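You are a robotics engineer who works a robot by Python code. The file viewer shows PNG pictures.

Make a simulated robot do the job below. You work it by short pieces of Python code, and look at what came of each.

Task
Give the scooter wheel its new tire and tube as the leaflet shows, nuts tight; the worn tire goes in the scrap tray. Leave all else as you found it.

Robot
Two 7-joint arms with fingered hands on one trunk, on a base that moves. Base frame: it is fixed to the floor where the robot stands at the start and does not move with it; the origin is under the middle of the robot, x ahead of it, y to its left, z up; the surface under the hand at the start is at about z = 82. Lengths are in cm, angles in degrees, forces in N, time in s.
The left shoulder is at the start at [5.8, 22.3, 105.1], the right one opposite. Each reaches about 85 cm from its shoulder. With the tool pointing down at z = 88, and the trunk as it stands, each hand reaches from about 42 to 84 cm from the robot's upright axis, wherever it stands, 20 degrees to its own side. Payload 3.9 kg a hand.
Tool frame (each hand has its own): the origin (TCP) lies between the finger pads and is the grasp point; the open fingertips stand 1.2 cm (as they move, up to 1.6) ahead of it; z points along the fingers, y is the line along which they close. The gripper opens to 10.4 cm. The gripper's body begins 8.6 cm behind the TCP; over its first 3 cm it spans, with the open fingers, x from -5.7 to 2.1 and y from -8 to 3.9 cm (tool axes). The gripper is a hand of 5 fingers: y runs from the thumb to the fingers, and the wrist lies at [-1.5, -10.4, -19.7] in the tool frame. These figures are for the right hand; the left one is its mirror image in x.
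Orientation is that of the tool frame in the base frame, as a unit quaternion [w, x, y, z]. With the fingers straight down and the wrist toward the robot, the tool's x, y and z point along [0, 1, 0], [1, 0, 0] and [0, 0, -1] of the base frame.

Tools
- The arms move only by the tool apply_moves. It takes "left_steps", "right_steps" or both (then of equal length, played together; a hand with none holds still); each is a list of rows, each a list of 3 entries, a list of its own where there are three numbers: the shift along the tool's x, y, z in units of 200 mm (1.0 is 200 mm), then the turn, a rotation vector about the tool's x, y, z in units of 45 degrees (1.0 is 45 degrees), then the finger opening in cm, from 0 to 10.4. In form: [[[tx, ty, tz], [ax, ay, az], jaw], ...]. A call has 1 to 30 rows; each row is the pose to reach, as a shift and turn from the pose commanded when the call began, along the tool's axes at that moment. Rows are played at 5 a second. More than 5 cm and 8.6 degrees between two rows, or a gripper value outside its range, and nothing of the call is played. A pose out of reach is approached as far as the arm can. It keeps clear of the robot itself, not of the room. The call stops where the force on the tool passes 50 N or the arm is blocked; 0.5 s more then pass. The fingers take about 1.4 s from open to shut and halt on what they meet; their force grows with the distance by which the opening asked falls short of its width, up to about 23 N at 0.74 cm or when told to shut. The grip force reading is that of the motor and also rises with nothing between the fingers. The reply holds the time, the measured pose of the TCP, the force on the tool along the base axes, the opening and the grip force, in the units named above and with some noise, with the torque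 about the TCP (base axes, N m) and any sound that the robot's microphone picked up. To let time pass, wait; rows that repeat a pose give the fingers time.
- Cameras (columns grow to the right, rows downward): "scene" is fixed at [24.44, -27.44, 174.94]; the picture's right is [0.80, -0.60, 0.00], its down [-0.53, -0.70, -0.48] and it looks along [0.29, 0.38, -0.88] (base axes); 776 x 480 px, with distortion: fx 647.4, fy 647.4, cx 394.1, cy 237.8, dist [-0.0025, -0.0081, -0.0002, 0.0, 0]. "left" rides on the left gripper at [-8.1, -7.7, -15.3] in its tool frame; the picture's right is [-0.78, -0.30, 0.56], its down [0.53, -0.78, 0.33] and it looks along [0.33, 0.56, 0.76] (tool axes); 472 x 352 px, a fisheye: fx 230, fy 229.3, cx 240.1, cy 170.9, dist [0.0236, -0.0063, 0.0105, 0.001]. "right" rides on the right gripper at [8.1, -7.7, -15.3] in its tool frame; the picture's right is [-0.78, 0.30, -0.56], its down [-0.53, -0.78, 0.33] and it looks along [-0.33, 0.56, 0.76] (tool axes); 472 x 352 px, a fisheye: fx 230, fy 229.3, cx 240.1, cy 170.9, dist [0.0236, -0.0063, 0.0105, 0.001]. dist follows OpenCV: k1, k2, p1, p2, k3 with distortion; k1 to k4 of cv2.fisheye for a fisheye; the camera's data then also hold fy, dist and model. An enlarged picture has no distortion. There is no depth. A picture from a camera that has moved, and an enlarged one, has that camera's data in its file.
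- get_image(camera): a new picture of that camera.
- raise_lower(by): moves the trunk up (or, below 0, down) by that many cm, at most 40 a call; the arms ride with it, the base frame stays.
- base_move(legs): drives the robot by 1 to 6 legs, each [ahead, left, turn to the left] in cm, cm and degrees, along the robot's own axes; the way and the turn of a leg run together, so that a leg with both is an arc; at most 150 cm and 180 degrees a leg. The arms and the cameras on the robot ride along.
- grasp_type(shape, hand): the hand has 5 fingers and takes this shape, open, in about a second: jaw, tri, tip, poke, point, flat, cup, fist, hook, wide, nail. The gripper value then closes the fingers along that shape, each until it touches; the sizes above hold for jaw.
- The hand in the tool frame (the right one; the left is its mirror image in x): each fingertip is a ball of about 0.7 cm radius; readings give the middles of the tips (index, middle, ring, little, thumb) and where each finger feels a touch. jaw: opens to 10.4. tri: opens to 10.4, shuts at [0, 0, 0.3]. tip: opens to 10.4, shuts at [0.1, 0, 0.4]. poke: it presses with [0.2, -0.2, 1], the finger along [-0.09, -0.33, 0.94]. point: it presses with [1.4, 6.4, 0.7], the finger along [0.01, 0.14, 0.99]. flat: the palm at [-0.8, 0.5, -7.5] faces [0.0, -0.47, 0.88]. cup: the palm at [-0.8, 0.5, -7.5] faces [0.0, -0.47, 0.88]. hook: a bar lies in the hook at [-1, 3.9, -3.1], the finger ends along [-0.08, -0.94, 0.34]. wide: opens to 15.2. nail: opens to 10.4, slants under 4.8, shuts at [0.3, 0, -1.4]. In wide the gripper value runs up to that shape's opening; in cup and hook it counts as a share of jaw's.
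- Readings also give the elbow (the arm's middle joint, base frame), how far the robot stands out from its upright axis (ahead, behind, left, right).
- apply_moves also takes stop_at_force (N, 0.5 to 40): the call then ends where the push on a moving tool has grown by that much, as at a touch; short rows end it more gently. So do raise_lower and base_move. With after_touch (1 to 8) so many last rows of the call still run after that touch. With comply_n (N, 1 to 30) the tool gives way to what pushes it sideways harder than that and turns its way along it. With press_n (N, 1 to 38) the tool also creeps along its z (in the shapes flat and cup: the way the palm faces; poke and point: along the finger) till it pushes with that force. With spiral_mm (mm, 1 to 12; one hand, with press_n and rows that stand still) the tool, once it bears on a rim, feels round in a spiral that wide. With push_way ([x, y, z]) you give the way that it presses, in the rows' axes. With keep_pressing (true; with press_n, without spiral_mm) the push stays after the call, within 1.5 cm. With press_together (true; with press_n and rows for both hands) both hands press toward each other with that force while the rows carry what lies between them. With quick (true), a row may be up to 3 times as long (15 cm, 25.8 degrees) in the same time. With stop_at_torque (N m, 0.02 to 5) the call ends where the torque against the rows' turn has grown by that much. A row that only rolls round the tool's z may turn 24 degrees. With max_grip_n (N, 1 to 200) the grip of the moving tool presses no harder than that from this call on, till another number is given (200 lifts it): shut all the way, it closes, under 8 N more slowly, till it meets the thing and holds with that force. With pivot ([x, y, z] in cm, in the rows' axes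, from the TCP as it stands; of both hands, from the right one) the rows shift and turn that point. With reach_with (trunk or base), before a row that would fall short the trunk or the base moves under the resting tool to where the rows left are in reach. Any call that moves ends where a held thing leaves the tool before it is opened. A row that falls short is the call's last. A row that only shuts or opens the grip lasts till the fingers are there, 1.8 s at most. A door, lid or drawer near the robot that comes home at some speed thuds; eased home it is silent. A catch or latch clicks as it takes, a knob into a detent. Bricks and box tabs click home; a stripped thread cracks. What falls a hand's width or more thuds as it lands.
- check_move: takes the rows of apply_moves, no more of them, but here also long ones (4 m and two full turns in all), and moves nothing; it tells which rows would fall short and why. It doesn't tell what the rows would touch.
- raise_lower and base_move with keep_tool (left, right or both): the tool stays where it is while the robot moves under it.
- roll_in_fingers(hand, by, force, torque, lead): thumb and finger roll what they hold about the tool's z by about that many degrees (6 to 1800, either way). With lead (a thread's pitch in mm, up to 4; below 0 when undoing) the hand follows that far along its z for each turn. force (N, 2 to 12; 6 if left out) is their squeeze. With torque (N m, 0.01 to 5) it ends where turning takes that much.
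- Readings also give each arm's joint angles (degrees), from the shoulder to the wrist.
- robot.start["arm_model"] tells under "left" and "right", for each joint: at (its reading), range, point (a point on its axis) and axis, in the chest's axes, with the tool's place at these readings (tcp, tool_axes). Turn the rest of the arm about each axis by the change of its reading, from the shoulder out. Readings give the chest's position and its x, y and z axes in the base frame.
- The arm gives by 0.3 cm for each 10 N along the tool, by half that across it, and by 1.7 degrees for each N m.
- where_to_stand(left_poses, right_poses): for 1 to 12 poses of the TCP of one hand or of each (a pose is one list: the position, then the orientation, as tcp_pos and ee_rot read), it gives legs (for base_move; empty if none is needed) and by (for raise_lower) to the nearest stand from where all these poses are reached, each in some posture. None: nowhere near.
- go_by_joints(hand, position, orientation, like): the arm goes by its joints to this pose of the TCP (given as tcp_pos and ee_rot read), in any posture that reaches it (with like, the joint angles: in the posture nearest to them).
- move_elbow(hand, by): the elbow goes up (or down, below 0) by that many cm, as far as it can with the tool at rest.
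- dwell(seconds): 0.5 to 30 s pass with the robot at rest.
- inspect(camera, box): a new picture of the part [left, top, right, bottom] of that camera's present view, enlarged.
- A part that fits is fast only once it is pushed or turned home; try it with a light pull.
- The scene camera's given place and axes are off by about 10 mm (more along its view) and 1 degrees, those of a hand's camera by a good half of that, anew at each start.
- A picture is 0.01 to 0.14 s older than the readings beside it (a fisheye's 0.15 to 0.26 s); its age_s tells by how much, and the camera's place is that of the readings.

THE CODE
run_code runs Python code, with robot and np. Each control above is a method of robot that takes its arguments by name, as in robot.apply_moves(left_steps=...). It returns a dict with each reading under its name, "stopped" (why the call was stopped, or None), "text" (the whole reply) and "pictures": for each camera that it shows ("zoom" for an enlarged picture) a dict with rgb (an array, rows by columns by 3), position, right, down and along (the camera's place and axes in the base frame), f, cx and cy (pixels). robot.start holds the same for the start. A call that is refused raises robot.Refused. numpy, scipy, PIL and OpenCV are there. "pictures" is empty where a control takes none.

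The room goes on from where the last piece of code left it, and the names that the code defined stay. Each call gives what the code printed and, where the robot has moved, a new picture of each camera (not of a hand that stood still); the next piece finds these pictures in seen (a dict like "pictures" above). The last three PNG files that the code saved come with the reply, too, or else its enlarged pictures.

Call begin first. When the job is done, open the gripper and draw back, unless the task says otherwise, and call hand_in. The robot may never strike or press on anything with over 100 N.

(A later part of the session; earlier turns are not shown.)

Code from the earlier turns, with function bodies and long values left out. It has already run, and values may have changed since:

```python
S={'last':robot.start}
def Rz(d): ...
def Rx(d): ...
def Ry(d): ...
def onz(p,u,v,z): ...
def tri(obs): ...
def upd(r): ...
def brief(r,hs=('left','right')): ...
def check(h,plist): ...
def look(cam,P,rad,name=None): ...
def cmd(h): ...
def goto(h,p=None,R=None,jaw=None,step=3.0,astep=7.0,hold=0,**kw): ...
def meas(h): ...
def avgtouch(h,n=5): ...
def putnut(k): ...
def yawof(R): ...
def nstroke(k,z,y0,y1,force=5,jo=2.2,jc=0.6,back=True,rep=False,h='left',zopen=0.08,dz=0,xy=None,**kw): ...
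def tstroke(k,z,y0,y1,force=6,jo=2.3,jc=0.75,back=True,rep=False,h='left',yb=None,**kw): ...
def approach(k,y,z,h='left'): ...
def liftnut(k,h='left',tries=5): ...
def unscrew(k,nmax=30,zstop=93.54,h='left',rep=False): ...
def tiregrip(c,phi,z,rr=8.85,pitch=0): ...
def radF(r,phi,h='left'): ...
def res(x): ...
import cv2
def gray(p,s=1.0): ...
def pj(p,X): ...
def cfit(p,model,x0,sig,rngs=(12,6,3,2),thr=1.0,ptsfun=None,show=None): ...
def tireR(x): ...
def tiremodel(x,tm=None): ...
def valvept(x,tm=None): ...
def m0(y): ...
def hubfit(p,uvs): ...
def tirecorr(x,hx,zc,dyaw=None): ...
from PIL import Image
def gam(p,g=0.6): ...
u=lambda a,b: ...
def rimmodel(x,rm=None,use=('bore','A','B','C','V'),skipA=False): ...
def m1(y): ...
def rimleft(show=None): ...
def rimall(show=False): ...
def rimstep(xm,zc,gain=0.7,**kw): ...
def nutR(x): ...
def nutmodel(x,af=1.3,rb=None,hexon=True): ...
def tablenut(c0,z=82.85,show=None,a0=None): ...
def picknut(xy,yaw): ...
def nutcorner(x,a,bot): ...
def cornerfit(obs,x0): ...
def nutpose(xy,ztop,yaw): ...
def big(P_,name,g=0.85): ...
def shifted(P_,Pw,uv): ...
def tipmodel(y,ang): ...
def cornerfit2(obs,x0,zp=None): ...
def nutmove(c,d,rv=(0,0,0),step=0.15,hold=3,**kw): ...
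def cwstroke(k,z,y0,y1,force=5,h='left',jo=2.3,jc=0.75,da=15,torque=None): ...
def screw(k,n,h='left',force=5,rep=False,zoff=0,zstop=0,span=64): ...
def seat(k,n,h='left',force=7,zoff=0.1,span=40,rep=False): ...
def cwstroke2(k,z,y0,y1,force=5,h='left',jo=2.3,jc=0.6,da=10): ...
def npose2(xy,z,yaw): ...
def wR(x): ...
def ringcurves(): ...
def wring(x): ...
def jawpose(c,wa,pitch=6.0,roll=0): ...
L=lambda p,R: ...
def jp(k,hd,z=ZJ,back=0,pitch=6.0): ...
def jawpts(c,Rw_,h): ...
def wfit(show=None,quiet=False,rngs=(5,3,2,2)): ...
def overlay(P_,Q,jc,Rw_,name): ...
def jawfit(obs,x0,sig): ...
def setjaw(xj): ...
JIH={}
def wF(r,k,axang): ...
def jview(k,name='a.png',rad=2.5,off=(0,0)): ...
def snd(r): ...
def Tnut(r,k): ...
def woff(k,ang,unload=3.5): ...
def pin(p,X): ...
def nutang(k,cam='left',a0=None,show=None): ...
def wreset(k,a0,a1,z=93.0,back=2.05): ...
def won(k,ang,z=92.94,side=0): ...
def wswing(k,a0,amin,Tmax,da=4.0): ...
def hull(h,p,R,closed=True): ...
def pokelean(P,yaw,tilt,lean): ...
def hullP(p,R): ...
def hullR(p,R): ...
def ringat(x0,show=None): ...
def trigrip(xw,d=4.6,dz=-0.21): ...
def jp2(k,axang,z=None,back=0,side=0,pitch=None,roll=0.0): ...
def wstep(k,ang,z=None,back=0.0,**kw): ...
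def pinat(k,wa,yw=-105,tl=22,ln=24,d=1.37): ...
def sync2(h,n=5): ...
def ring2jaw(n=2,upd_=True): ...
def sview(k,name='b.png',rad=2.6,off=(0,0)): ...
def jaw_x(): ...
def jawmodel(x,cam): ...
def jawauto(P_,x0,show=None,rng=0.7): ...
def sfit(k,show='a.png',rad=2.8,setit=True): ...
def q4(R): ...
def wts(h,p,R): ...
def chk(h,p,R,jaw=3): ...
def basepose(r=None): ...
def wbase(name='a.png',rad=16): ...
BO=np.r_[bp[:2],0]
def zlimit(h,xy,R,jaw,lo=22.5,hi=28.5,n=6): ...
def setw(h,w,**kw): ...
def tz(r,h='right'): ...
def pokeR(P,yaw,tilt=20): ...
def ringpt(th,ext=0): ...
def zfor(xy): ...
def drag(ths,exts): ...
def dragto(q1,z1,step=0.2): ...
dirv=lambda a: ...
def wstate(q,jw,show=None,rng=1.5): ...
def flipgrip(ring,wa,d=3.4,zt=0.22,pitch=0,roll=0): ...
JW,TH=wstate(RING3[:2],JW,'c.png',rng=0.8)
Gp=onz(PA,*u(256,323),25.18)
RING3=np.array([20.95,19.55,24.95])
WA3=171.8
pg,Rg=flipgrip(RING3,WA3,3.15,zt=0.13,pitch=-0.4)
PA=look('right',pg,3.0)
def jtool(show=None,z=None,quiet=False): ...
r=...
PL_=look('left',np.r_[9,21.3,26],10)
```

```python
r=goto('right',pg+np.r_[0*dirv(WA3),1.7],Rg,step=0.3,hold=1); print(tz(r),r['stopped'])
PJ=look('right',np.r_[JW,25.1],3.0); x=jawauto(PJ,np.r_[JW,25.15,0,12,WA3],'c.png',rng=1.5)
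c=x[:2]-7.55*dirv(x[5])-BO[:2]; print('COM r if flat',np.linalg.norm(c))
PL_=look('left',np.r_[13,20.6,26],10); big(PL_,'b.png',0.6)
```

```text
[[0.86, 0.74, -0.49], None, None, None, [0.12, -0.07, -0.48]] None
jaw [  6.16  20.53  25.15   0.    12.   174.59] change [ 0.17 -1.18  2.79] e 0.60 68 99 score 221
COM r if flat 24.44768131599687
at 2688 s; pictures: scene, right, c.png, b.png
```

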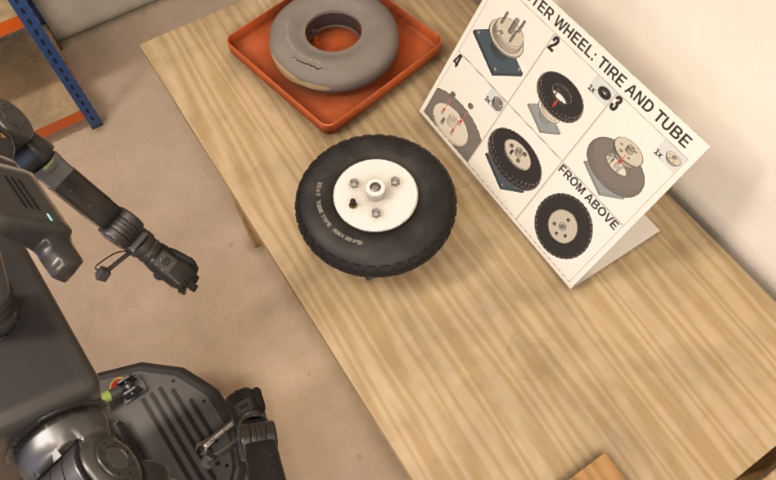

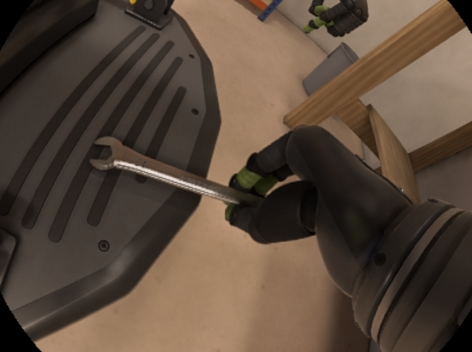

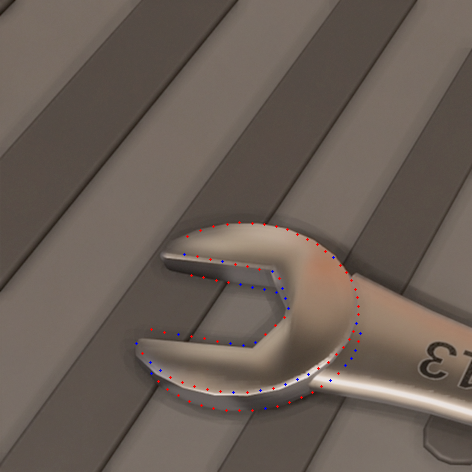

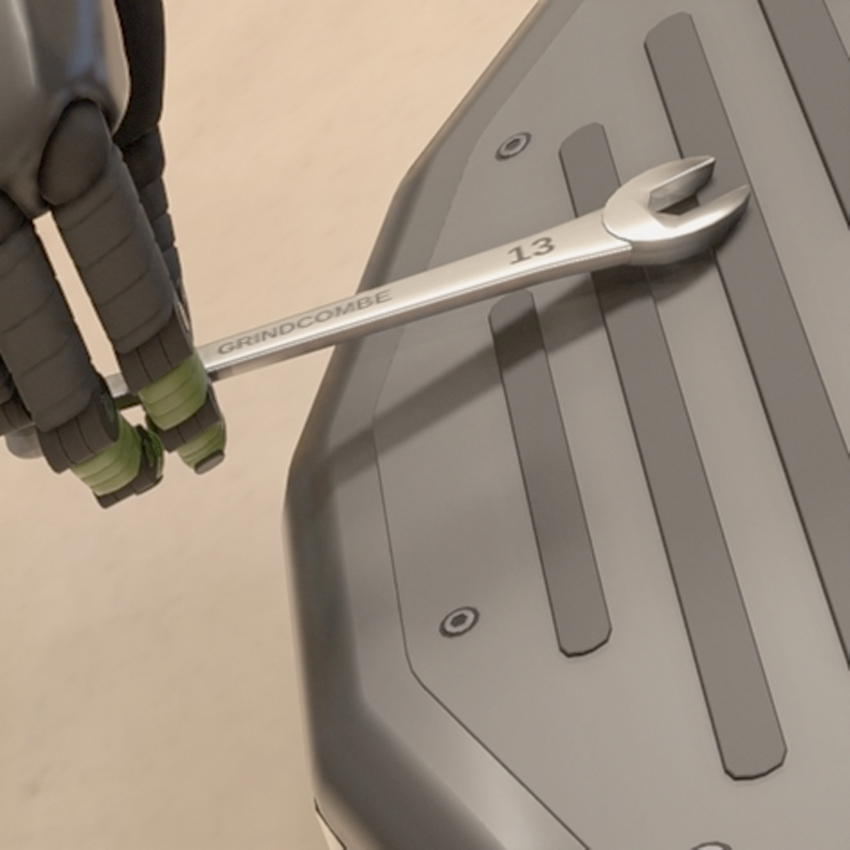

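```python
print(chk('right',pg+[0,0,-1.5],Rg,0))
for dz in (0.5,-0.5,-1.0,-1.5):
    r=goto('right',pg+[0,0,dz],Rg,step=0.15,hold=2,stop_at_force=3); print(dz,tz(r),r['right_gripper_width'],r['right_tcp_pos'],r['stopped'])
    if r['stopped'] and 'left the tool' not in r['stopped']: break
PJ=look('right',np.r_[JW,25.1],3.0); x=jawauto(PJ,np.r_[x[:2],25.08,0,0,x[5]],'c.png',rng=1.0)
c=x[:2]-7.55*dirv(x[5])-BO[:2]; print('COM r',np.linalg.norm(c))
PL_=look('left',np.r_[13,20.6,25],10); big(PL_,'b.png',0.6)
PA=look('right',pg,3.0); big(PA,'a.png',0.6)
```

```text
x(base 0.0 10.0 to the left)
0.5 [[1.04, 0.88, -1.08], None, None, None, [0.05, -0.13, -0.48]] 0.0 [17.82, 20.0, 25.73] None
-0.5 [[1.06, 0.87, -1.06], None, None, None, [0.11, -0.02, -0.46]] 0.0 [17.87, 20.18, 24.83] None
-1.0 [[0.99, 0.82, -1.02], None, None, None, [0.09, -0.15, -0.51]] 0.0 [17.88, 20.03, 24.23] None
SHORT: ["right hand out of reach, approached as far as the arm can: row 4 (row 4: the arm would meet the robot's body; short by 0.4 cm and 0.0 degrees)"]
-1.5 [[0.88, 0.87, -1.19], None, None, None, None] 0.0 [17.87, 20.01, 24.23] None
jaw [  5.69  19.85  25.08   0.     0.   175.52] change [-0.47 -0.67  0.93] e 0.85 50 101 score 201
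COM r 24.148103264284256
at 2695 s; pictures: scene, right, c.png, b.png, a.png
```

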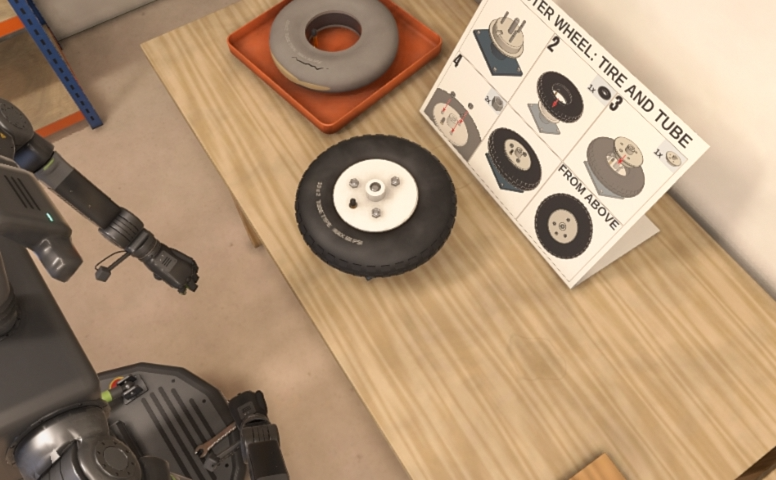

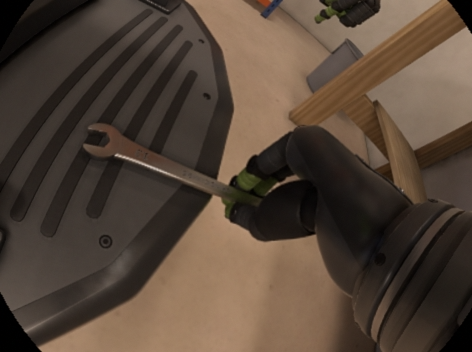

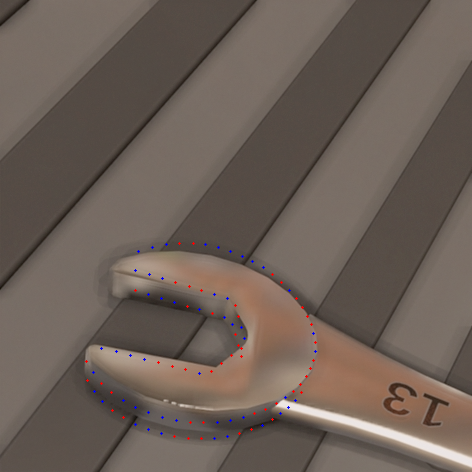

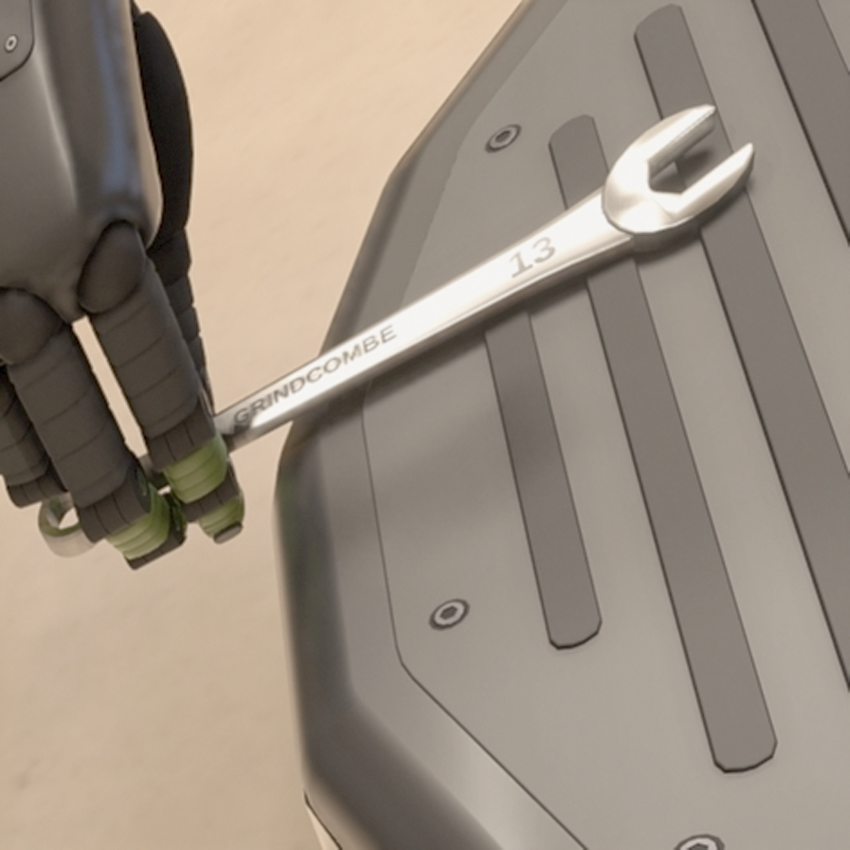

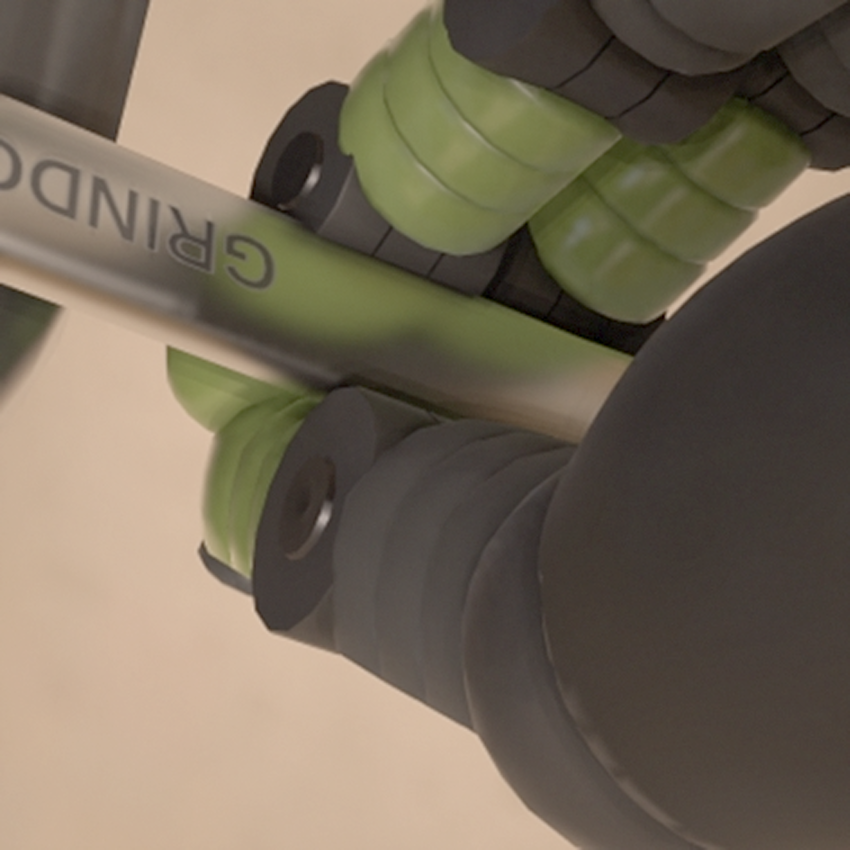

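```python
sync2('right'); p,R=cmd('right')
it=[(p,R,w_) for w_ in (0.35,0.35,0.7,0.7,1.05,1.05,1.4,1.4,1.8,1.8,2.2,2.2,2.6,3.0,3.0)]
for w_ in (0.4,0.8,1.2,1.7,2.3,3.0):
    r=goto('right',p,R,jaw=w_,hold=1); print(w_,r['right_gripper_width'],tz(r),r['stopped'])
PJ=look('right',np.r_[x[:2],25.1],3.0); x=jawauto(PJ,np.r_[x[:2],25.08,0,0,x[5]],'c.png',rng=1.0)
c=x[:2]-7.55*dirv(x[5])-BO[:2]; print('COM r',np.linalg.norm(c))
PL_=look('left',np.r_[13,20.6,25],10); big(PL_,'b.png',0.6)
PA=look('right',pg,3.0); big(PA,'a.png',0.6)
```

```text
0.4 0.21 None None
0.8 0.57 None None
1.2 1.05 None None
1.7 1.52 None None
2.3 2.08 None None
3.0 2.71 None None
jaw [  5.72  19.58  25.08   0.     0.   175.59] change [ 0.03 -0.27  0.06] e 0.95 61 97 score 234
COM r 24.249564276080235
at 2701 s; pictures: scene, right, c.png, b.png, a.png
```

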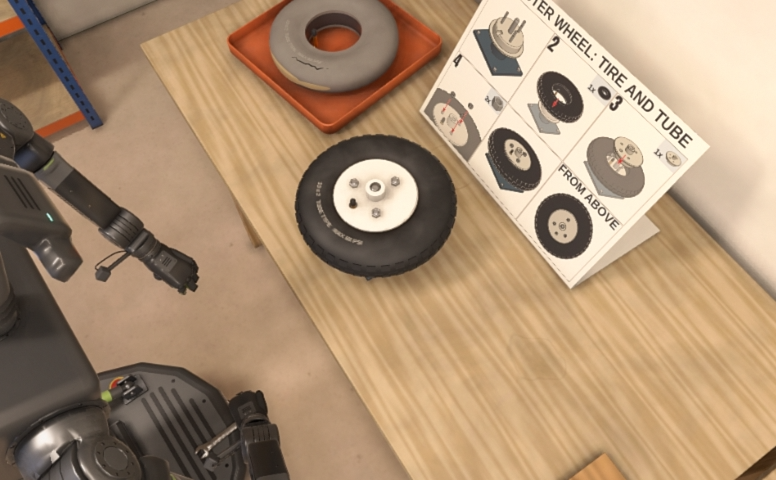

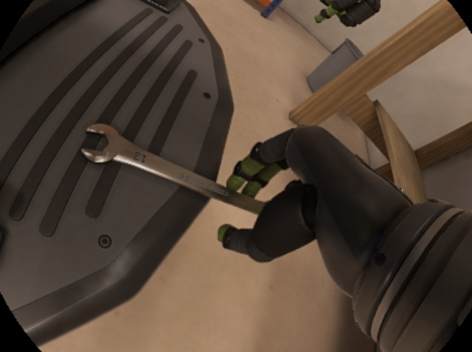

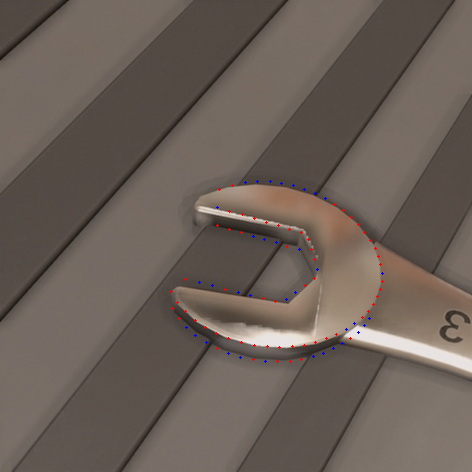

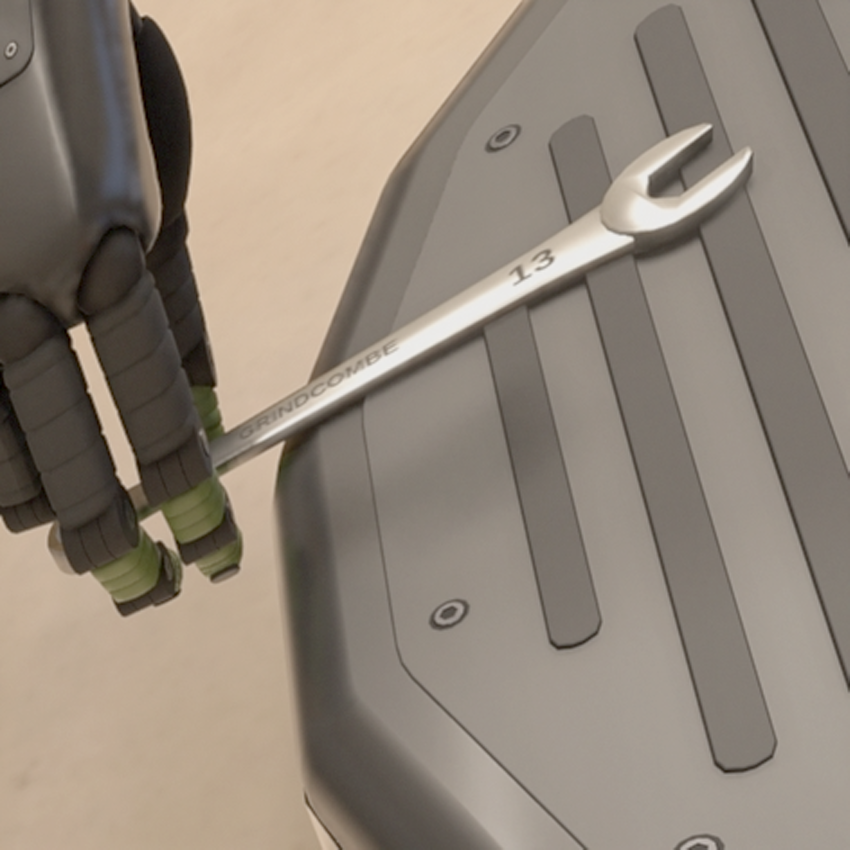

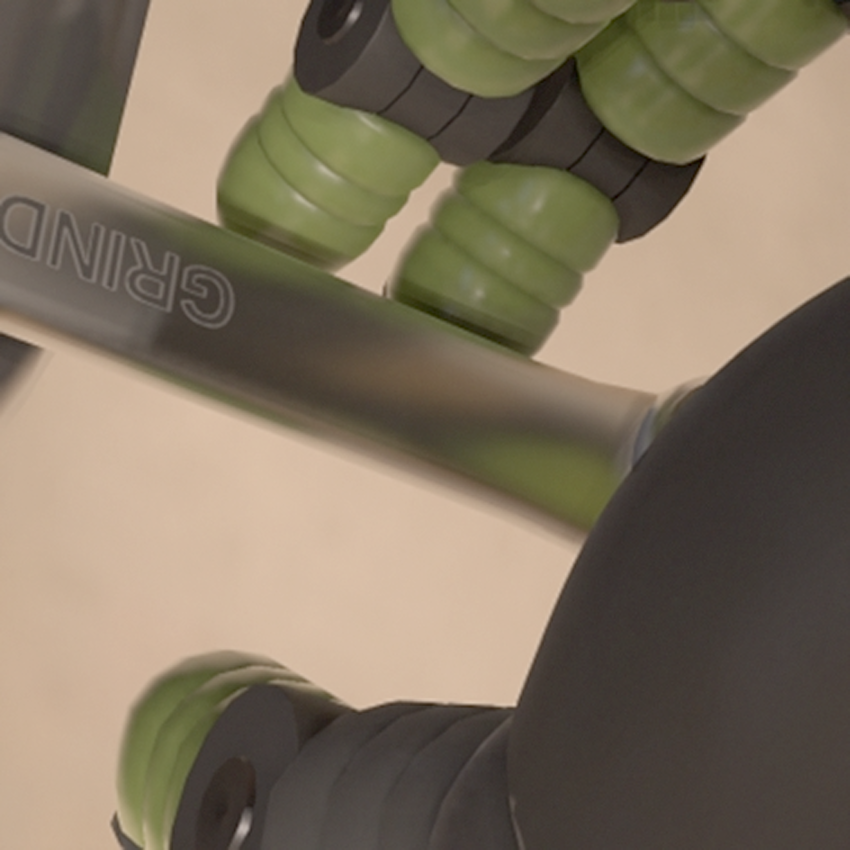

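```python
G1=onz(PA,*u(208,296),25.18); print('G',G1,tri([(PA,*u(208,296)),(PL_,*u(245,432))]))
r=goto('right',p,R,jaw=3.6,hold=1)
r=goto('right',p+[0,0,1.8],R,step=0.2,hold=1,stop_at_force=1.5); print(tz(r),r['stopped'])
r=goto('right',p+[0.5,0,5],R,step=1,hold=2); sync2('right')
JW=x[:2]; WA3=np.degrees(np.arctan2(*(JW-G1[:2])[::-1])); RING3=np.r_[G1[:2]-4.95*dirv(WA3),24.97]; print(WA3,RING3,np.linalg.norm(JW-RING3[:2]))
def facegrip(ring,wa,d,roll,zt=0.38,yt=0.0):
    Rw_=Rz(wa); R=Rw_@np.diag([1.,-1,-1])@Rx(roll)
    return np.array(ring)+Rw_@[d,0,0]-R@np.array([0.0,yt,zt]),R
print(facegrip(RING3,WA3,3,70)[1].round(2))
for roll in (55,65,75,90):
    print(roll,[(d,chk('right',*facegrip(RING3,WA3,d,roll),2.0)) for d in (3.2,2.9,2.6,2.3)])
```

```text
G [15.89  20.215 25.18 ] (array([15.973, 20.219, 25.184]), [0.08, 0.08])
None None
-176.41652440470443 [20.83  20.524 24.97 ] 15.143782764640752
[[-1.   -0.02  0.06]
 [-0.06  0.34 -0.94]
 [ 0.   -0.94 -0.34]]
55 [(3.2, 'x(base 0.0 10.0 to the left)'), (2.9, 'x(base 0.0 10.0 to the left)'), (2.6, 'x(base 0.0 10.0 to the left)'), (2.3, 'x(base 0.0 10.0 to the left)')]
65 [(3.2, 'x(base 0.0 20.0 to the left)'), (2.9, 'x(base 0.0 20.0 to the left)'), (2.6, 'x(base 0.0 10.0 to the left)'), (2.3, 'x(base 0.0 10.0 to the left)')]
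75 [(3.2, 'x(base 0.0 20.0 to the left)'), (2.9, 'x(base 0.0 20.0 to the left)'), (2.6, 'x(base 0.0 20.0 to the left)'), (2.3, 'x(base 0.0 20.0 to the left)')]
90 [(3.2, "x 1: the arm would meet the robot's body; short by 2.2 cm and 49.0 degrees; no clear posture reaches the last pose from here; with reach_with the robot looks for "), (2.9, "x 1: the arm would meet the robot's body; short by 2.1 cm and 46.0 degrees; no clear posture reaches the last pose from here; with reach_with the robot looks for "), (2.6, "x 1: the arm would meet the robot's body; short by 1.9 cm and 42.0 degrees; no clear posture reaches the last pose from here; with reach_with the robot looks for "), (2.3, "x 1: the arm would meet the robot's body; short by 1.7 cm and 37.0 degrees; no clear posture reaches the last pose from here; with reach_with the robot looks for ")]
at 2705 s; pictures: scene, right
```

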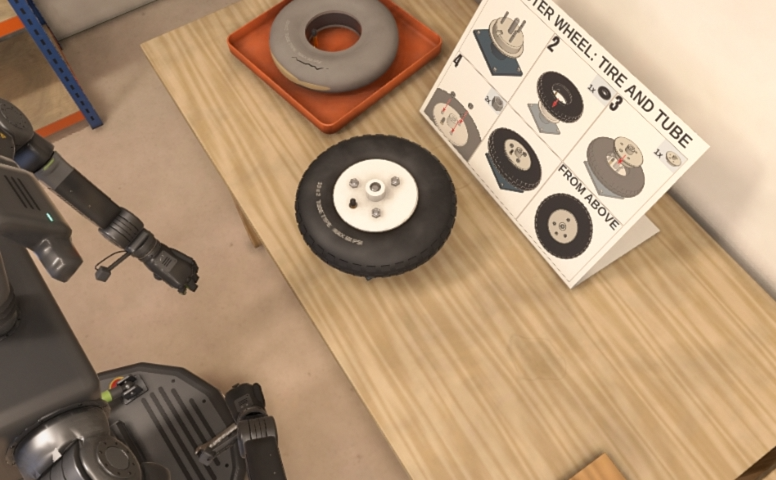

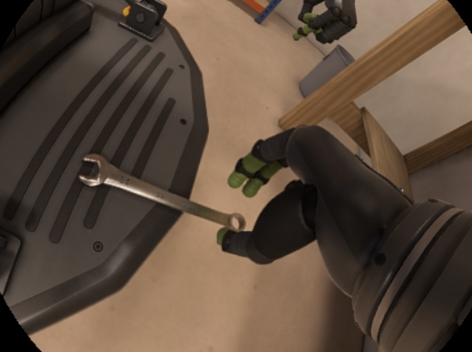

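```python
WA3=183.6
for roll in (-45,-55,-65,-75,-90):
    print(roll,[(d,chk('right',*facegrip(RING3,WA3,d,roll),2.0)[:70]) for d in (3.2,2.9,2.6)])
print(S['last']['trunk travel left (down, up)'])
```

```text
-45 [(3.2, 'OK'), (2.9, 'OK'), (2.6, 'OK')]
-55 [(3.2, 'T-5.0'), (2.9, 'T-5.0'), (2.6, 'T-5.0')]
-65 [(3.2, 'x 1: the arm is stretched; short by 1.2 cm and 19.0 degrees; no clear '), (2.9, 'x 1: the arm is stretched; short by 1.2 cm and 19.0 degrees; no clear '), (2.6, 'x 1: joint 4 at its end (1 is at the shoulder); short by 1.3 cm and 19')]
-75 [(3.2, 'x 1: the arm is stretched; short by 1.6 cm and 27.0 degrees; no clear '), (2.9, 'x 1: the arm is stretched; short by 1.6 cm and 27.0 degrees; no clear '), (2.6, 'x 1: the arm is stretched; short by 1.7 cm and 27.0 degrees; no clear ')]
-90 [(3.2, 'x 1: the arm is stretched; short by 2.1 cm and 42.0 degrees; no clear '), (2.9, 'x 1: joint 4 at its end (1 is at the shoulder); short by 2.1 cm and 42'), (2.6, 'x 1: the arm is stretched; short by 2.0 cm and 42.0 degrees; no clear ')]
[-7.0, 32.1]
at 2705 s; pictures: scene
```

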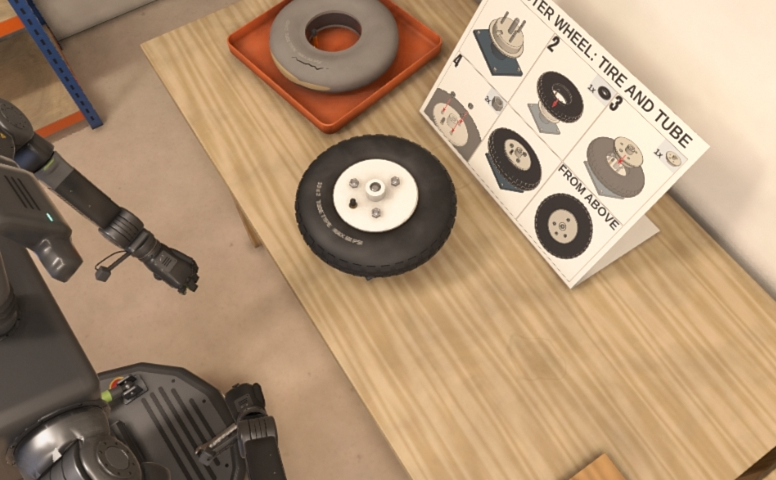

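```python
p,R=cmd('right')
r=goto('right',p+[2,-4,3],R,jaw=3.0,hold=1)
r=upd(robot.raise_lower(by=-6.5,keep_tool='both')); brief(r); print(r['stands out'],r['trunk travel left (down, up)'],basepose())
sync2('right'); sync2('left')
for roll in (-55,-58,-61,-64):
    pf,Rf=facegrip(RING3,WA3,3.3,roll)
    print(roll,chk('right',pf-4*Rf[:,2],Rf,3.0)[:60],[(d,chk('right',*facegrip(RING3,WA3,d,roll),3.0)[:40]) for d in (3.6,3.4,3.2)])
```

```text
left pos [21.89 52.08 34.11] z [-0.004 -0.001 -1.   ] yaw -65.0 F [0.2, -0.1, 0.2] T [0.01, 0.01, 0.04] w 0.0 gf 0.1 J [66.9, 79.0, -103.4, 118.8, 32.9, -7.3, 3.3]
right pos [20.3  16.1  32.18] z [-0.004  0.052 -0.999] yaw 81.7 F [0.5, -0.1, 0.5] T [0.02, -0.01, -0.04] w 2.88 gf 0.0 J [50.6, 54.1, -84.3, 118.8, 37.0, -29.1, -12.8]
t 2707.9 stopped None []
[38.5, 46.5, 61.0, 54.3] [-0.5, 38.6] [-9.97 26.01 -0.3 ]
-55 OK [(3.6, 'OK'), (3.4, 'OK'), (3.2, 'OK')]
-58 OK [(3.6, 'OK'), (3.4, 'OK'), (3.2, 'OK')]
-61 OK [(3.6, 'OK'), (3.4, 'OK'), (3.2, 'OK')]
-64 OK [(3.6, 'OK'), (3.4, 'OK'), (3.2, 'OK')]
at 2708 s; pictures: scene, right
```

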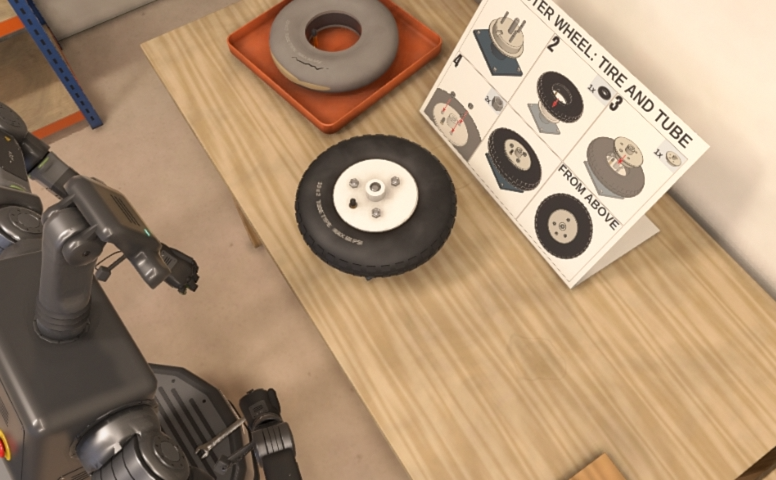

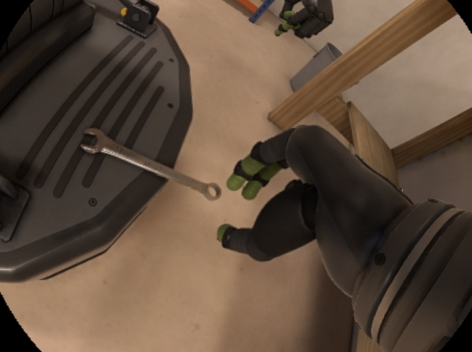

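```python
for roll in (-64,-67,-70,-74):
    pf,Rf=facegrip(RING3,WA3,3.6,roll)
    print(roll,chk('right',pf-4*Rf[:,2],Rf,3.0)[:40],[(d,chk('right',*facegrip(RING3,WA3,d,roll),3.0)[:20]) for d in (4.1,3.9,3.7)])
ROLL=-63
pf,Rf=facegrip(RING3,WA3,3.6,ROLL)
path=[(pf-6*Rf[:,2]+[1,0,2],facegrip(RING3,WA3,3.6,-45)[1]),(pf-5*Rf[:,2]+[0.5,0,0],Rf)]
c_=check('right',path+[(pf,Rf)])
if 'every row' in c_['text']:
    for p_,R_ in path: r=goto('right',p_,R_,step=1.5,astep=5)
    r=goto('right',*path[-1],hold=2); sync2('right')
    r=goto('right',pf-3.5*Rf[:,2],Rf,step=0.5,hold=2,stop_at_force=2); brief(r,('right',)); sync2('right')
    PA=look('right',pf-1.2*Rf[:,2],4.0); big(PA,'a.png',0.6); PL_=look('left',pf-1.2*Rf[:,2],4); big(PL_,'b.png',0.6)
```

```text
-64 OK [(4.1, 'OK'), (3.9, 'OK'), (3.7, 'OK')]
-67 OK [(4.1, 'OK'), (3.9, 'OK'), (3.7, 'OK')]
-70 OK [(4.1, 'OK'), (3.9, 'OK'), (3.7, 'OK')]
-74 OK [(4.1, 'x 1: the arm is stre'), (3.9, 'x 1: the arm is stre'), (3.7, 'x 1: the arm is stre')]
every row is in reach
right fingertips at the last pose, as now bent (base frame): [[16.3, 21.4, 26.9], [18.0, 21.3, 27.0], [20.1, 14.9, 27.0], [21.3, 14.3, 27.3], [17.3, 19.2, 23.0]]
right pos [17.69 17.01 26.75] z [-0.05   0.887 -0.458] yaw 93.5 F [-0.2, -0.2, 0.1] T [0.0, 0.0, 0.0] w 2.88 gf 0.1 J [56.7, 27.7, -122.1, 46.4, 26.1, 87.3, 4.0]
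t 2714.4 stopped None []
at 2714 s; pictures: scene, right, a.png, b.png
```

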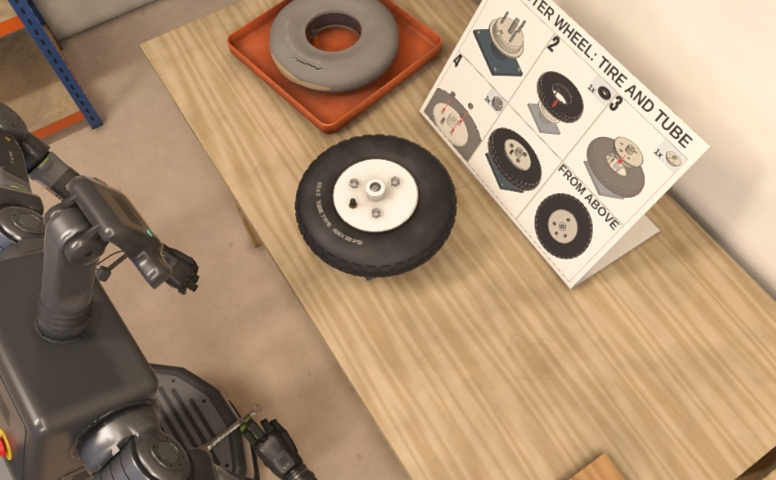

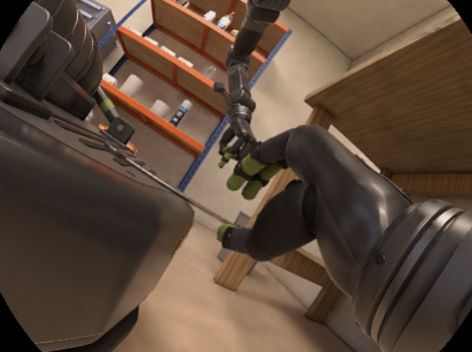

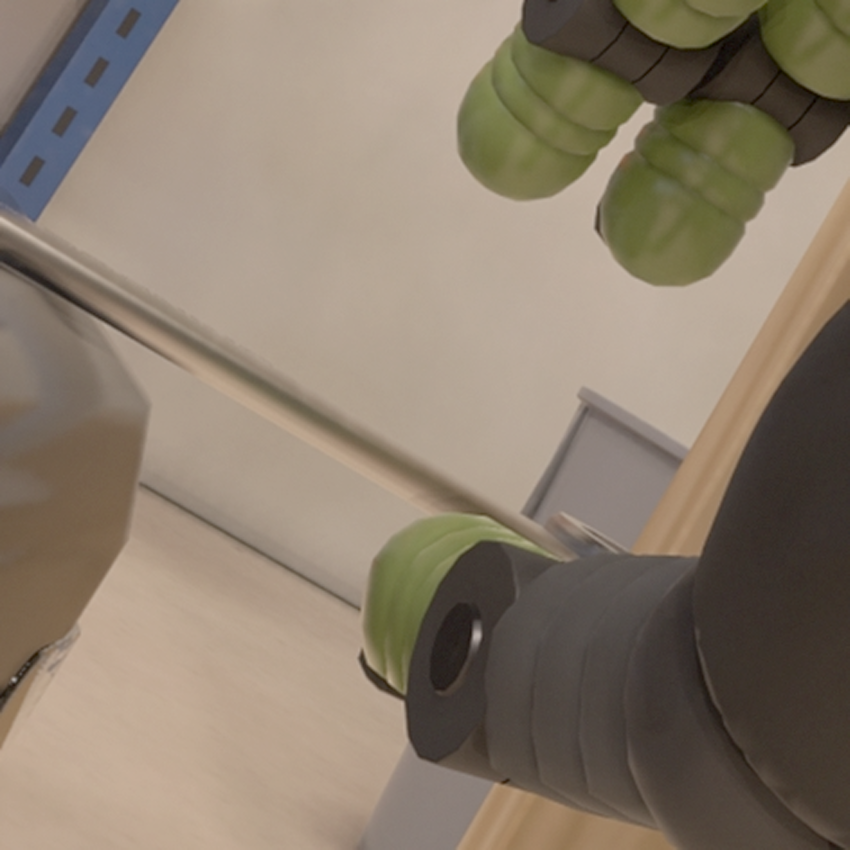

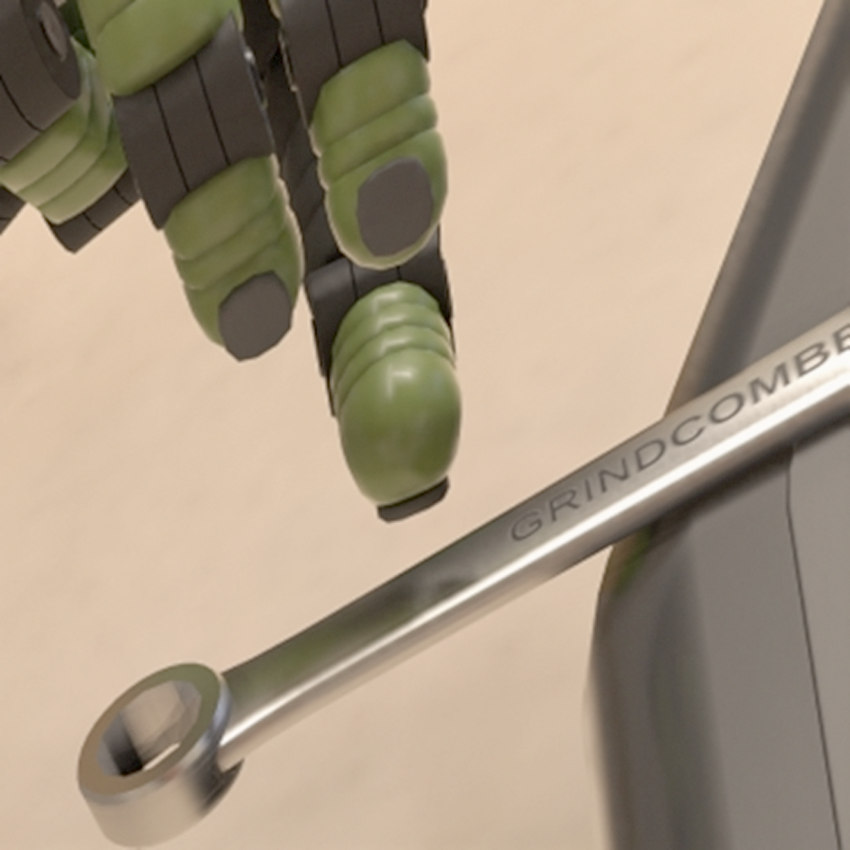

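```python
def ov(P_,name,pts,tips=None):
    im=cv2.resize(gam(P_,0.6),None,fx=1.8,fy=1.8,interpolation=cv2.INTER_CUBIC)
    for q_ in (pj(P_,np.array(pts))+.5)*1.8-.5: cv2.circle(im,(int(q_[0]),int(q_[1])),2,(255,0,0),-1)
    if tips is not None:
        for t_ in tips:
            q_=(pj(P_,t_)[0]+.5)*1.8-.5; d_=(t_-P_['position'])@P_['along']; cv2.circle(im,(int(q_[0]),int(q_[1])),int(0.7*P_['f']*1.8/d_),(0,0,255),1)
    Image.fromarray(im).save(name)
def tipsw(h='right'):
    p,R=cmd(h); t=np.array(S['last'][h+'_fingertips'])[[0,1,4]]; return t@R.T+p
ROLL=-69; pf,Rf=facegrip(RING3,WA3,4.0,ROLL)
r=goto('right',pf-2.2*Rf[:,2],Rf,step=0.4,astep=2,hold=2,stop_at_force=2); sync2('right'); print(cmd('right')[0],pf-2.2*Rf[:,2])
hl=lambda: [RING3+np.r_[s_*dirv(WA3),0] for s_ in np.arange(0,9,0.5)]
PA=look('right',pf-0.8*Rf[:,2],3.5); ov(PA,'a.png',hl(),tipsw()); PL_=look('left',pf-0.8*Rf[:,2],4); ov(PL_,'b.png',hl(),tipsw())
```

```text
[16.862 17.777 25.937] [16.989 17.869 25.895]
at 2716 s; pictures: scene, right, a.png, b.png
```

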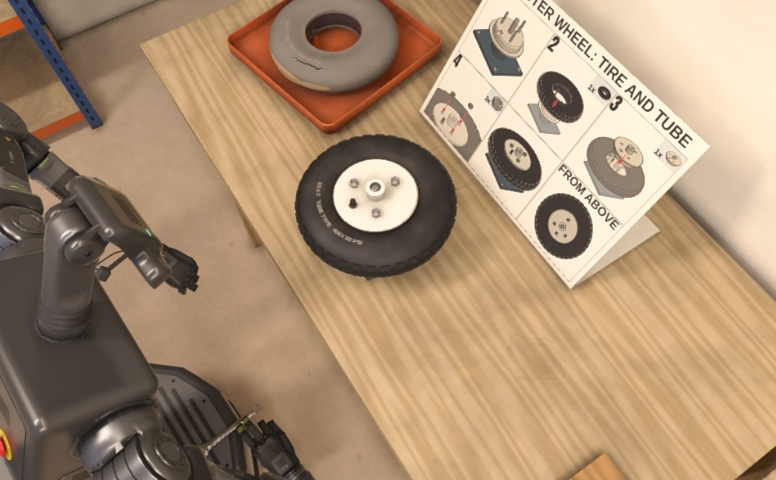

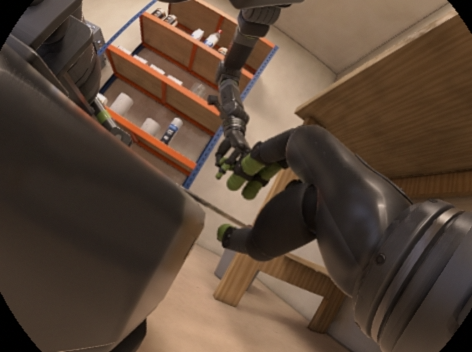

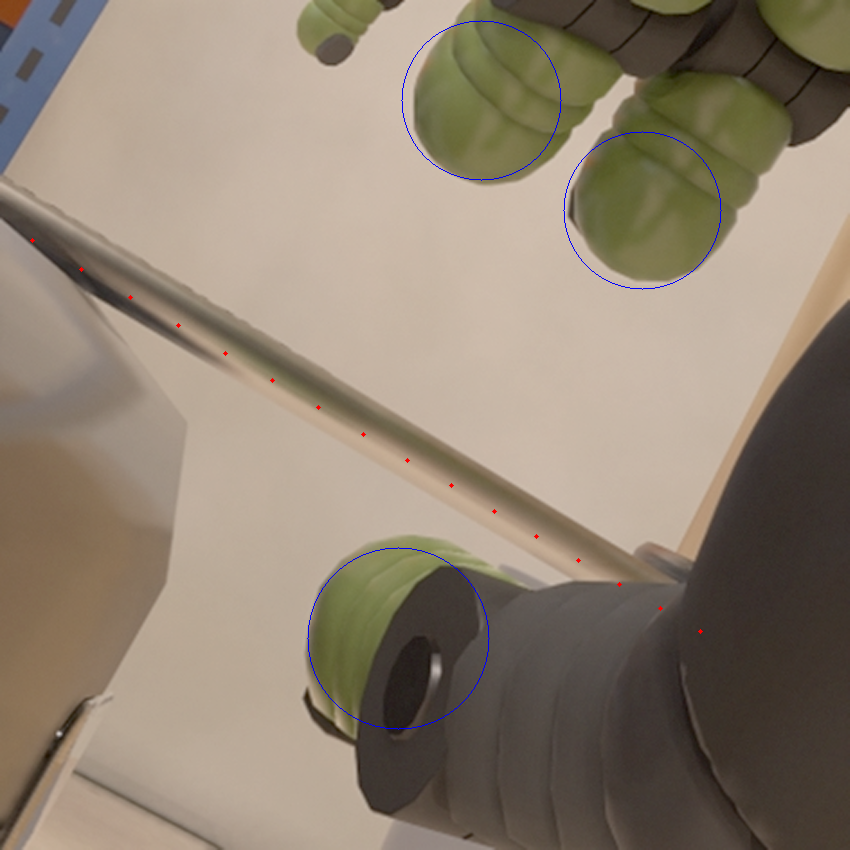

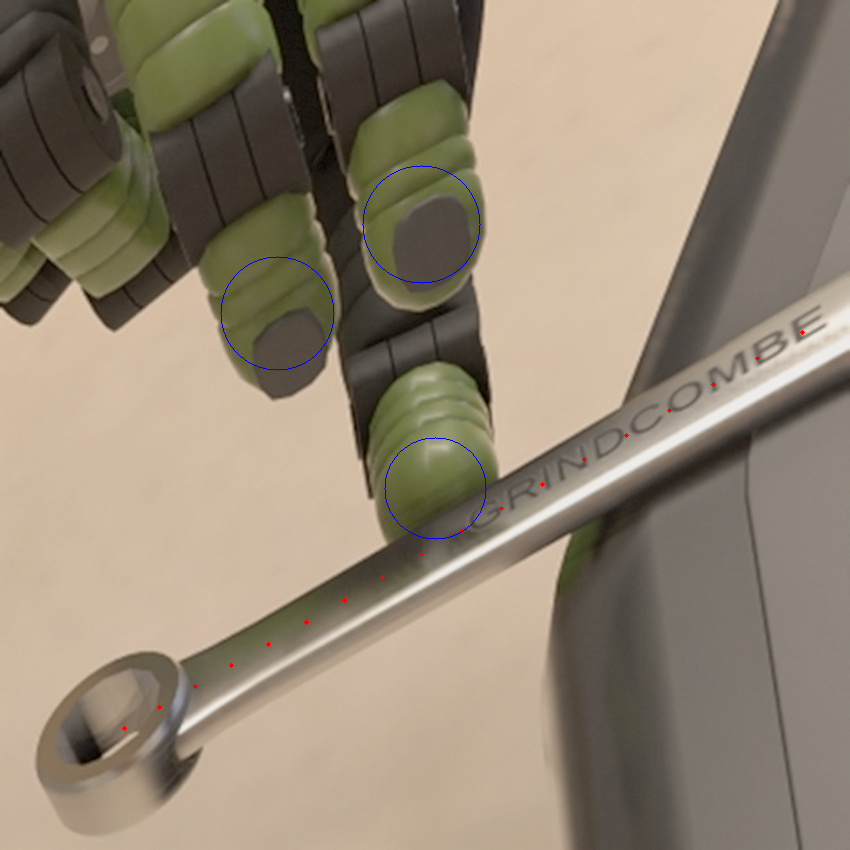

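```python
RING3=RING3+[0,0.12,0.12]; pf,Rf=facegrip(RING3,WA3,4.0,ROLL,yt=-0.05)
print(chk('right',pf,Rf,3.0))
r=goto('right',pf,Rf,step=0.25,astep=2,hold=3,stop_at_force=1.5); print(tz(r),r['stopped'],np.mean([meas('right')[0] for i in range(4)],0),pf)
r=goto('right',pf,Rf,jaw=1.4,hold=2); print(tz(r),r['right_fingertips'])
PA=look('right',pf,3.0); ov(PA,'a.png',hl(),tipsw()); PL_=look('left',pf,3); ov(PL_,'b.png',hl(),tipsw())
```

```text
OK
None None [16.924 19.878 25.142] [16.859 20.057 25.273]
None [[0.82, 1.48, 0.41], [-0.83, 1.41, 0.37], [-2.5, -0.71, -5.44], [-3.58, -0.84, -6.2], [0.02, -1.63, 0.26]]
at 2720 s; pictures: scene, right, a.png, b.png
```

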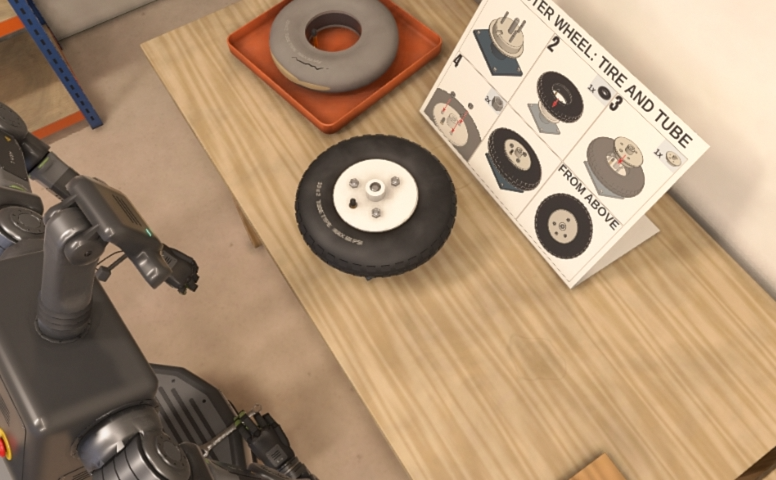

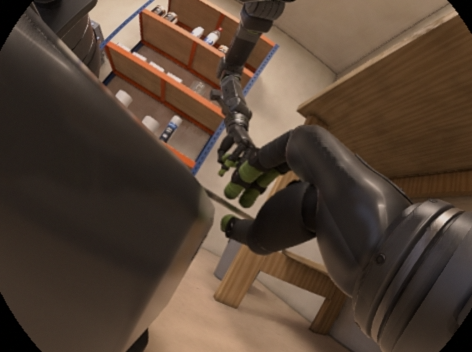

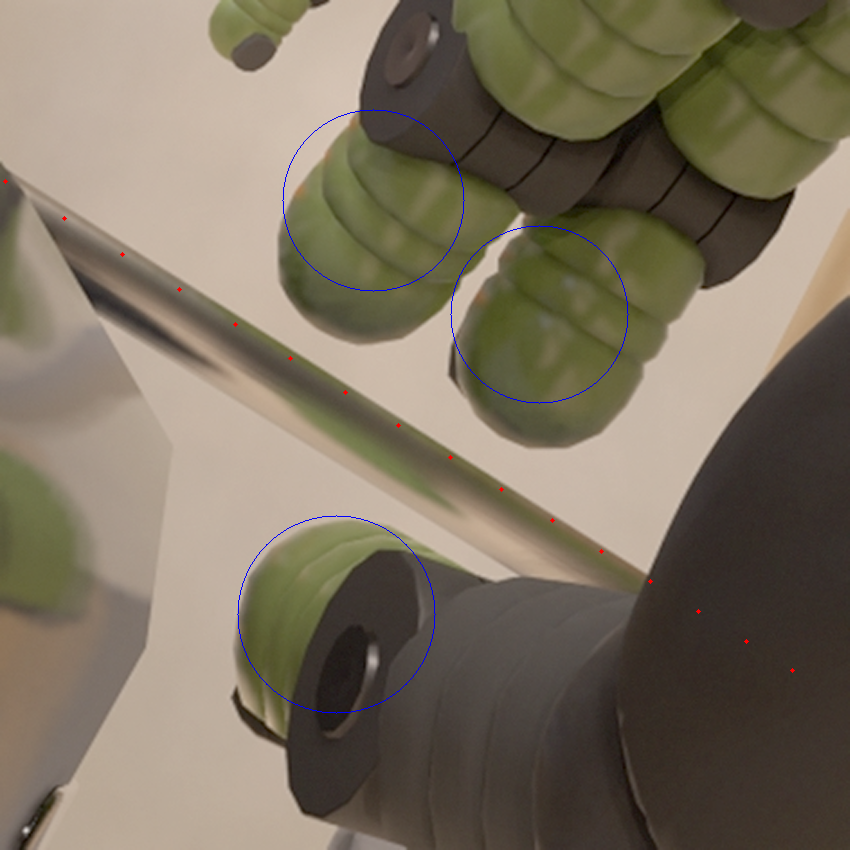

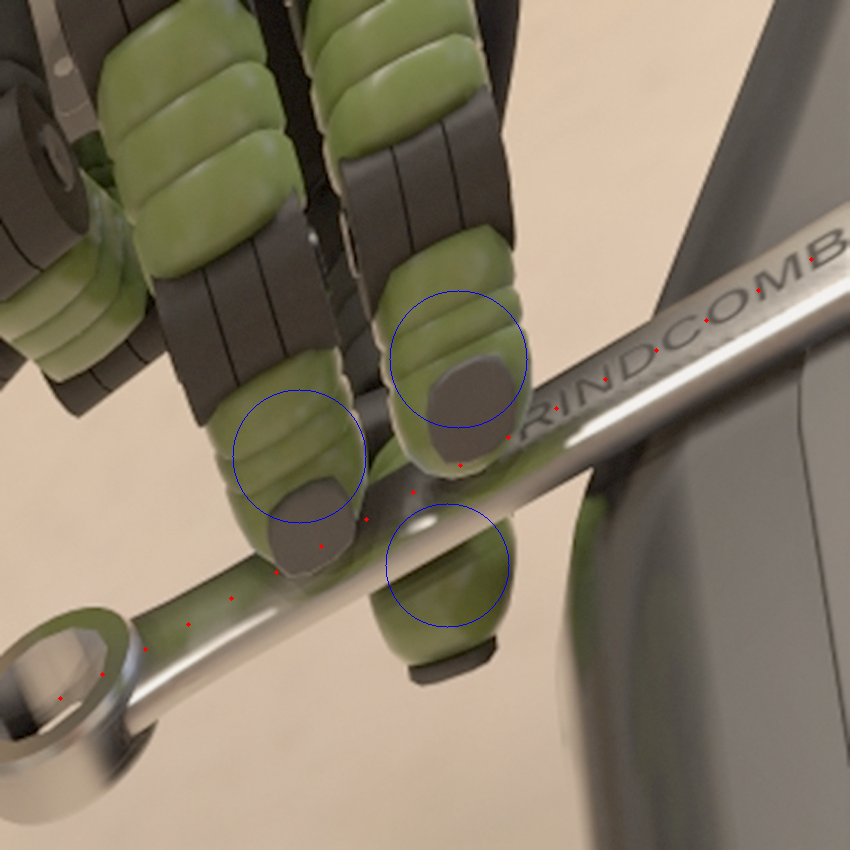

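```python
pf=pf+[0,-0.08,0.1]
r=goto('right',pf,Rf,step=0.1,hold=2)
r=goto('right',pf,Rf,jaw=0,hold=3,max_grip_n=4); print(r['right_gripper_width'],r['right_gripper_force'],tz(r),r['right_fingertips'],r['right_mean force'],r['stopped'])
T_=avgtouch('right',2)
PA=look('right',pf,3.0); big(PA,'a.png',0.6); PL_=look('left',np.r_[13,20.2,25],10); big(PL_,'b.png',0.6)
```

```text
0.18 4.0 [[0.97, 0.2, 0.45], [-0.91, 0.11, 0.38], None, None, [-0.03, -0.31, 0.3]] [[0.98, 0.71, 0.42], [-0.96, 0.74, 0.3], [-2.46, -0.72, -6.13], [-3.55, -0.69, -6.7], [0.03, -0.84, 0.33]] [0.17, 0.17, 0.4] None
  touch [[0.92, 0.22, 0.52], [-0.82, 0.14, 0.51], None, None, [0.0, -0.25, 0.19]] F [-0.5   0.35  1.1 ] w 0.09
at 2724 s; pictures: scene, right, a.png, b.png
```

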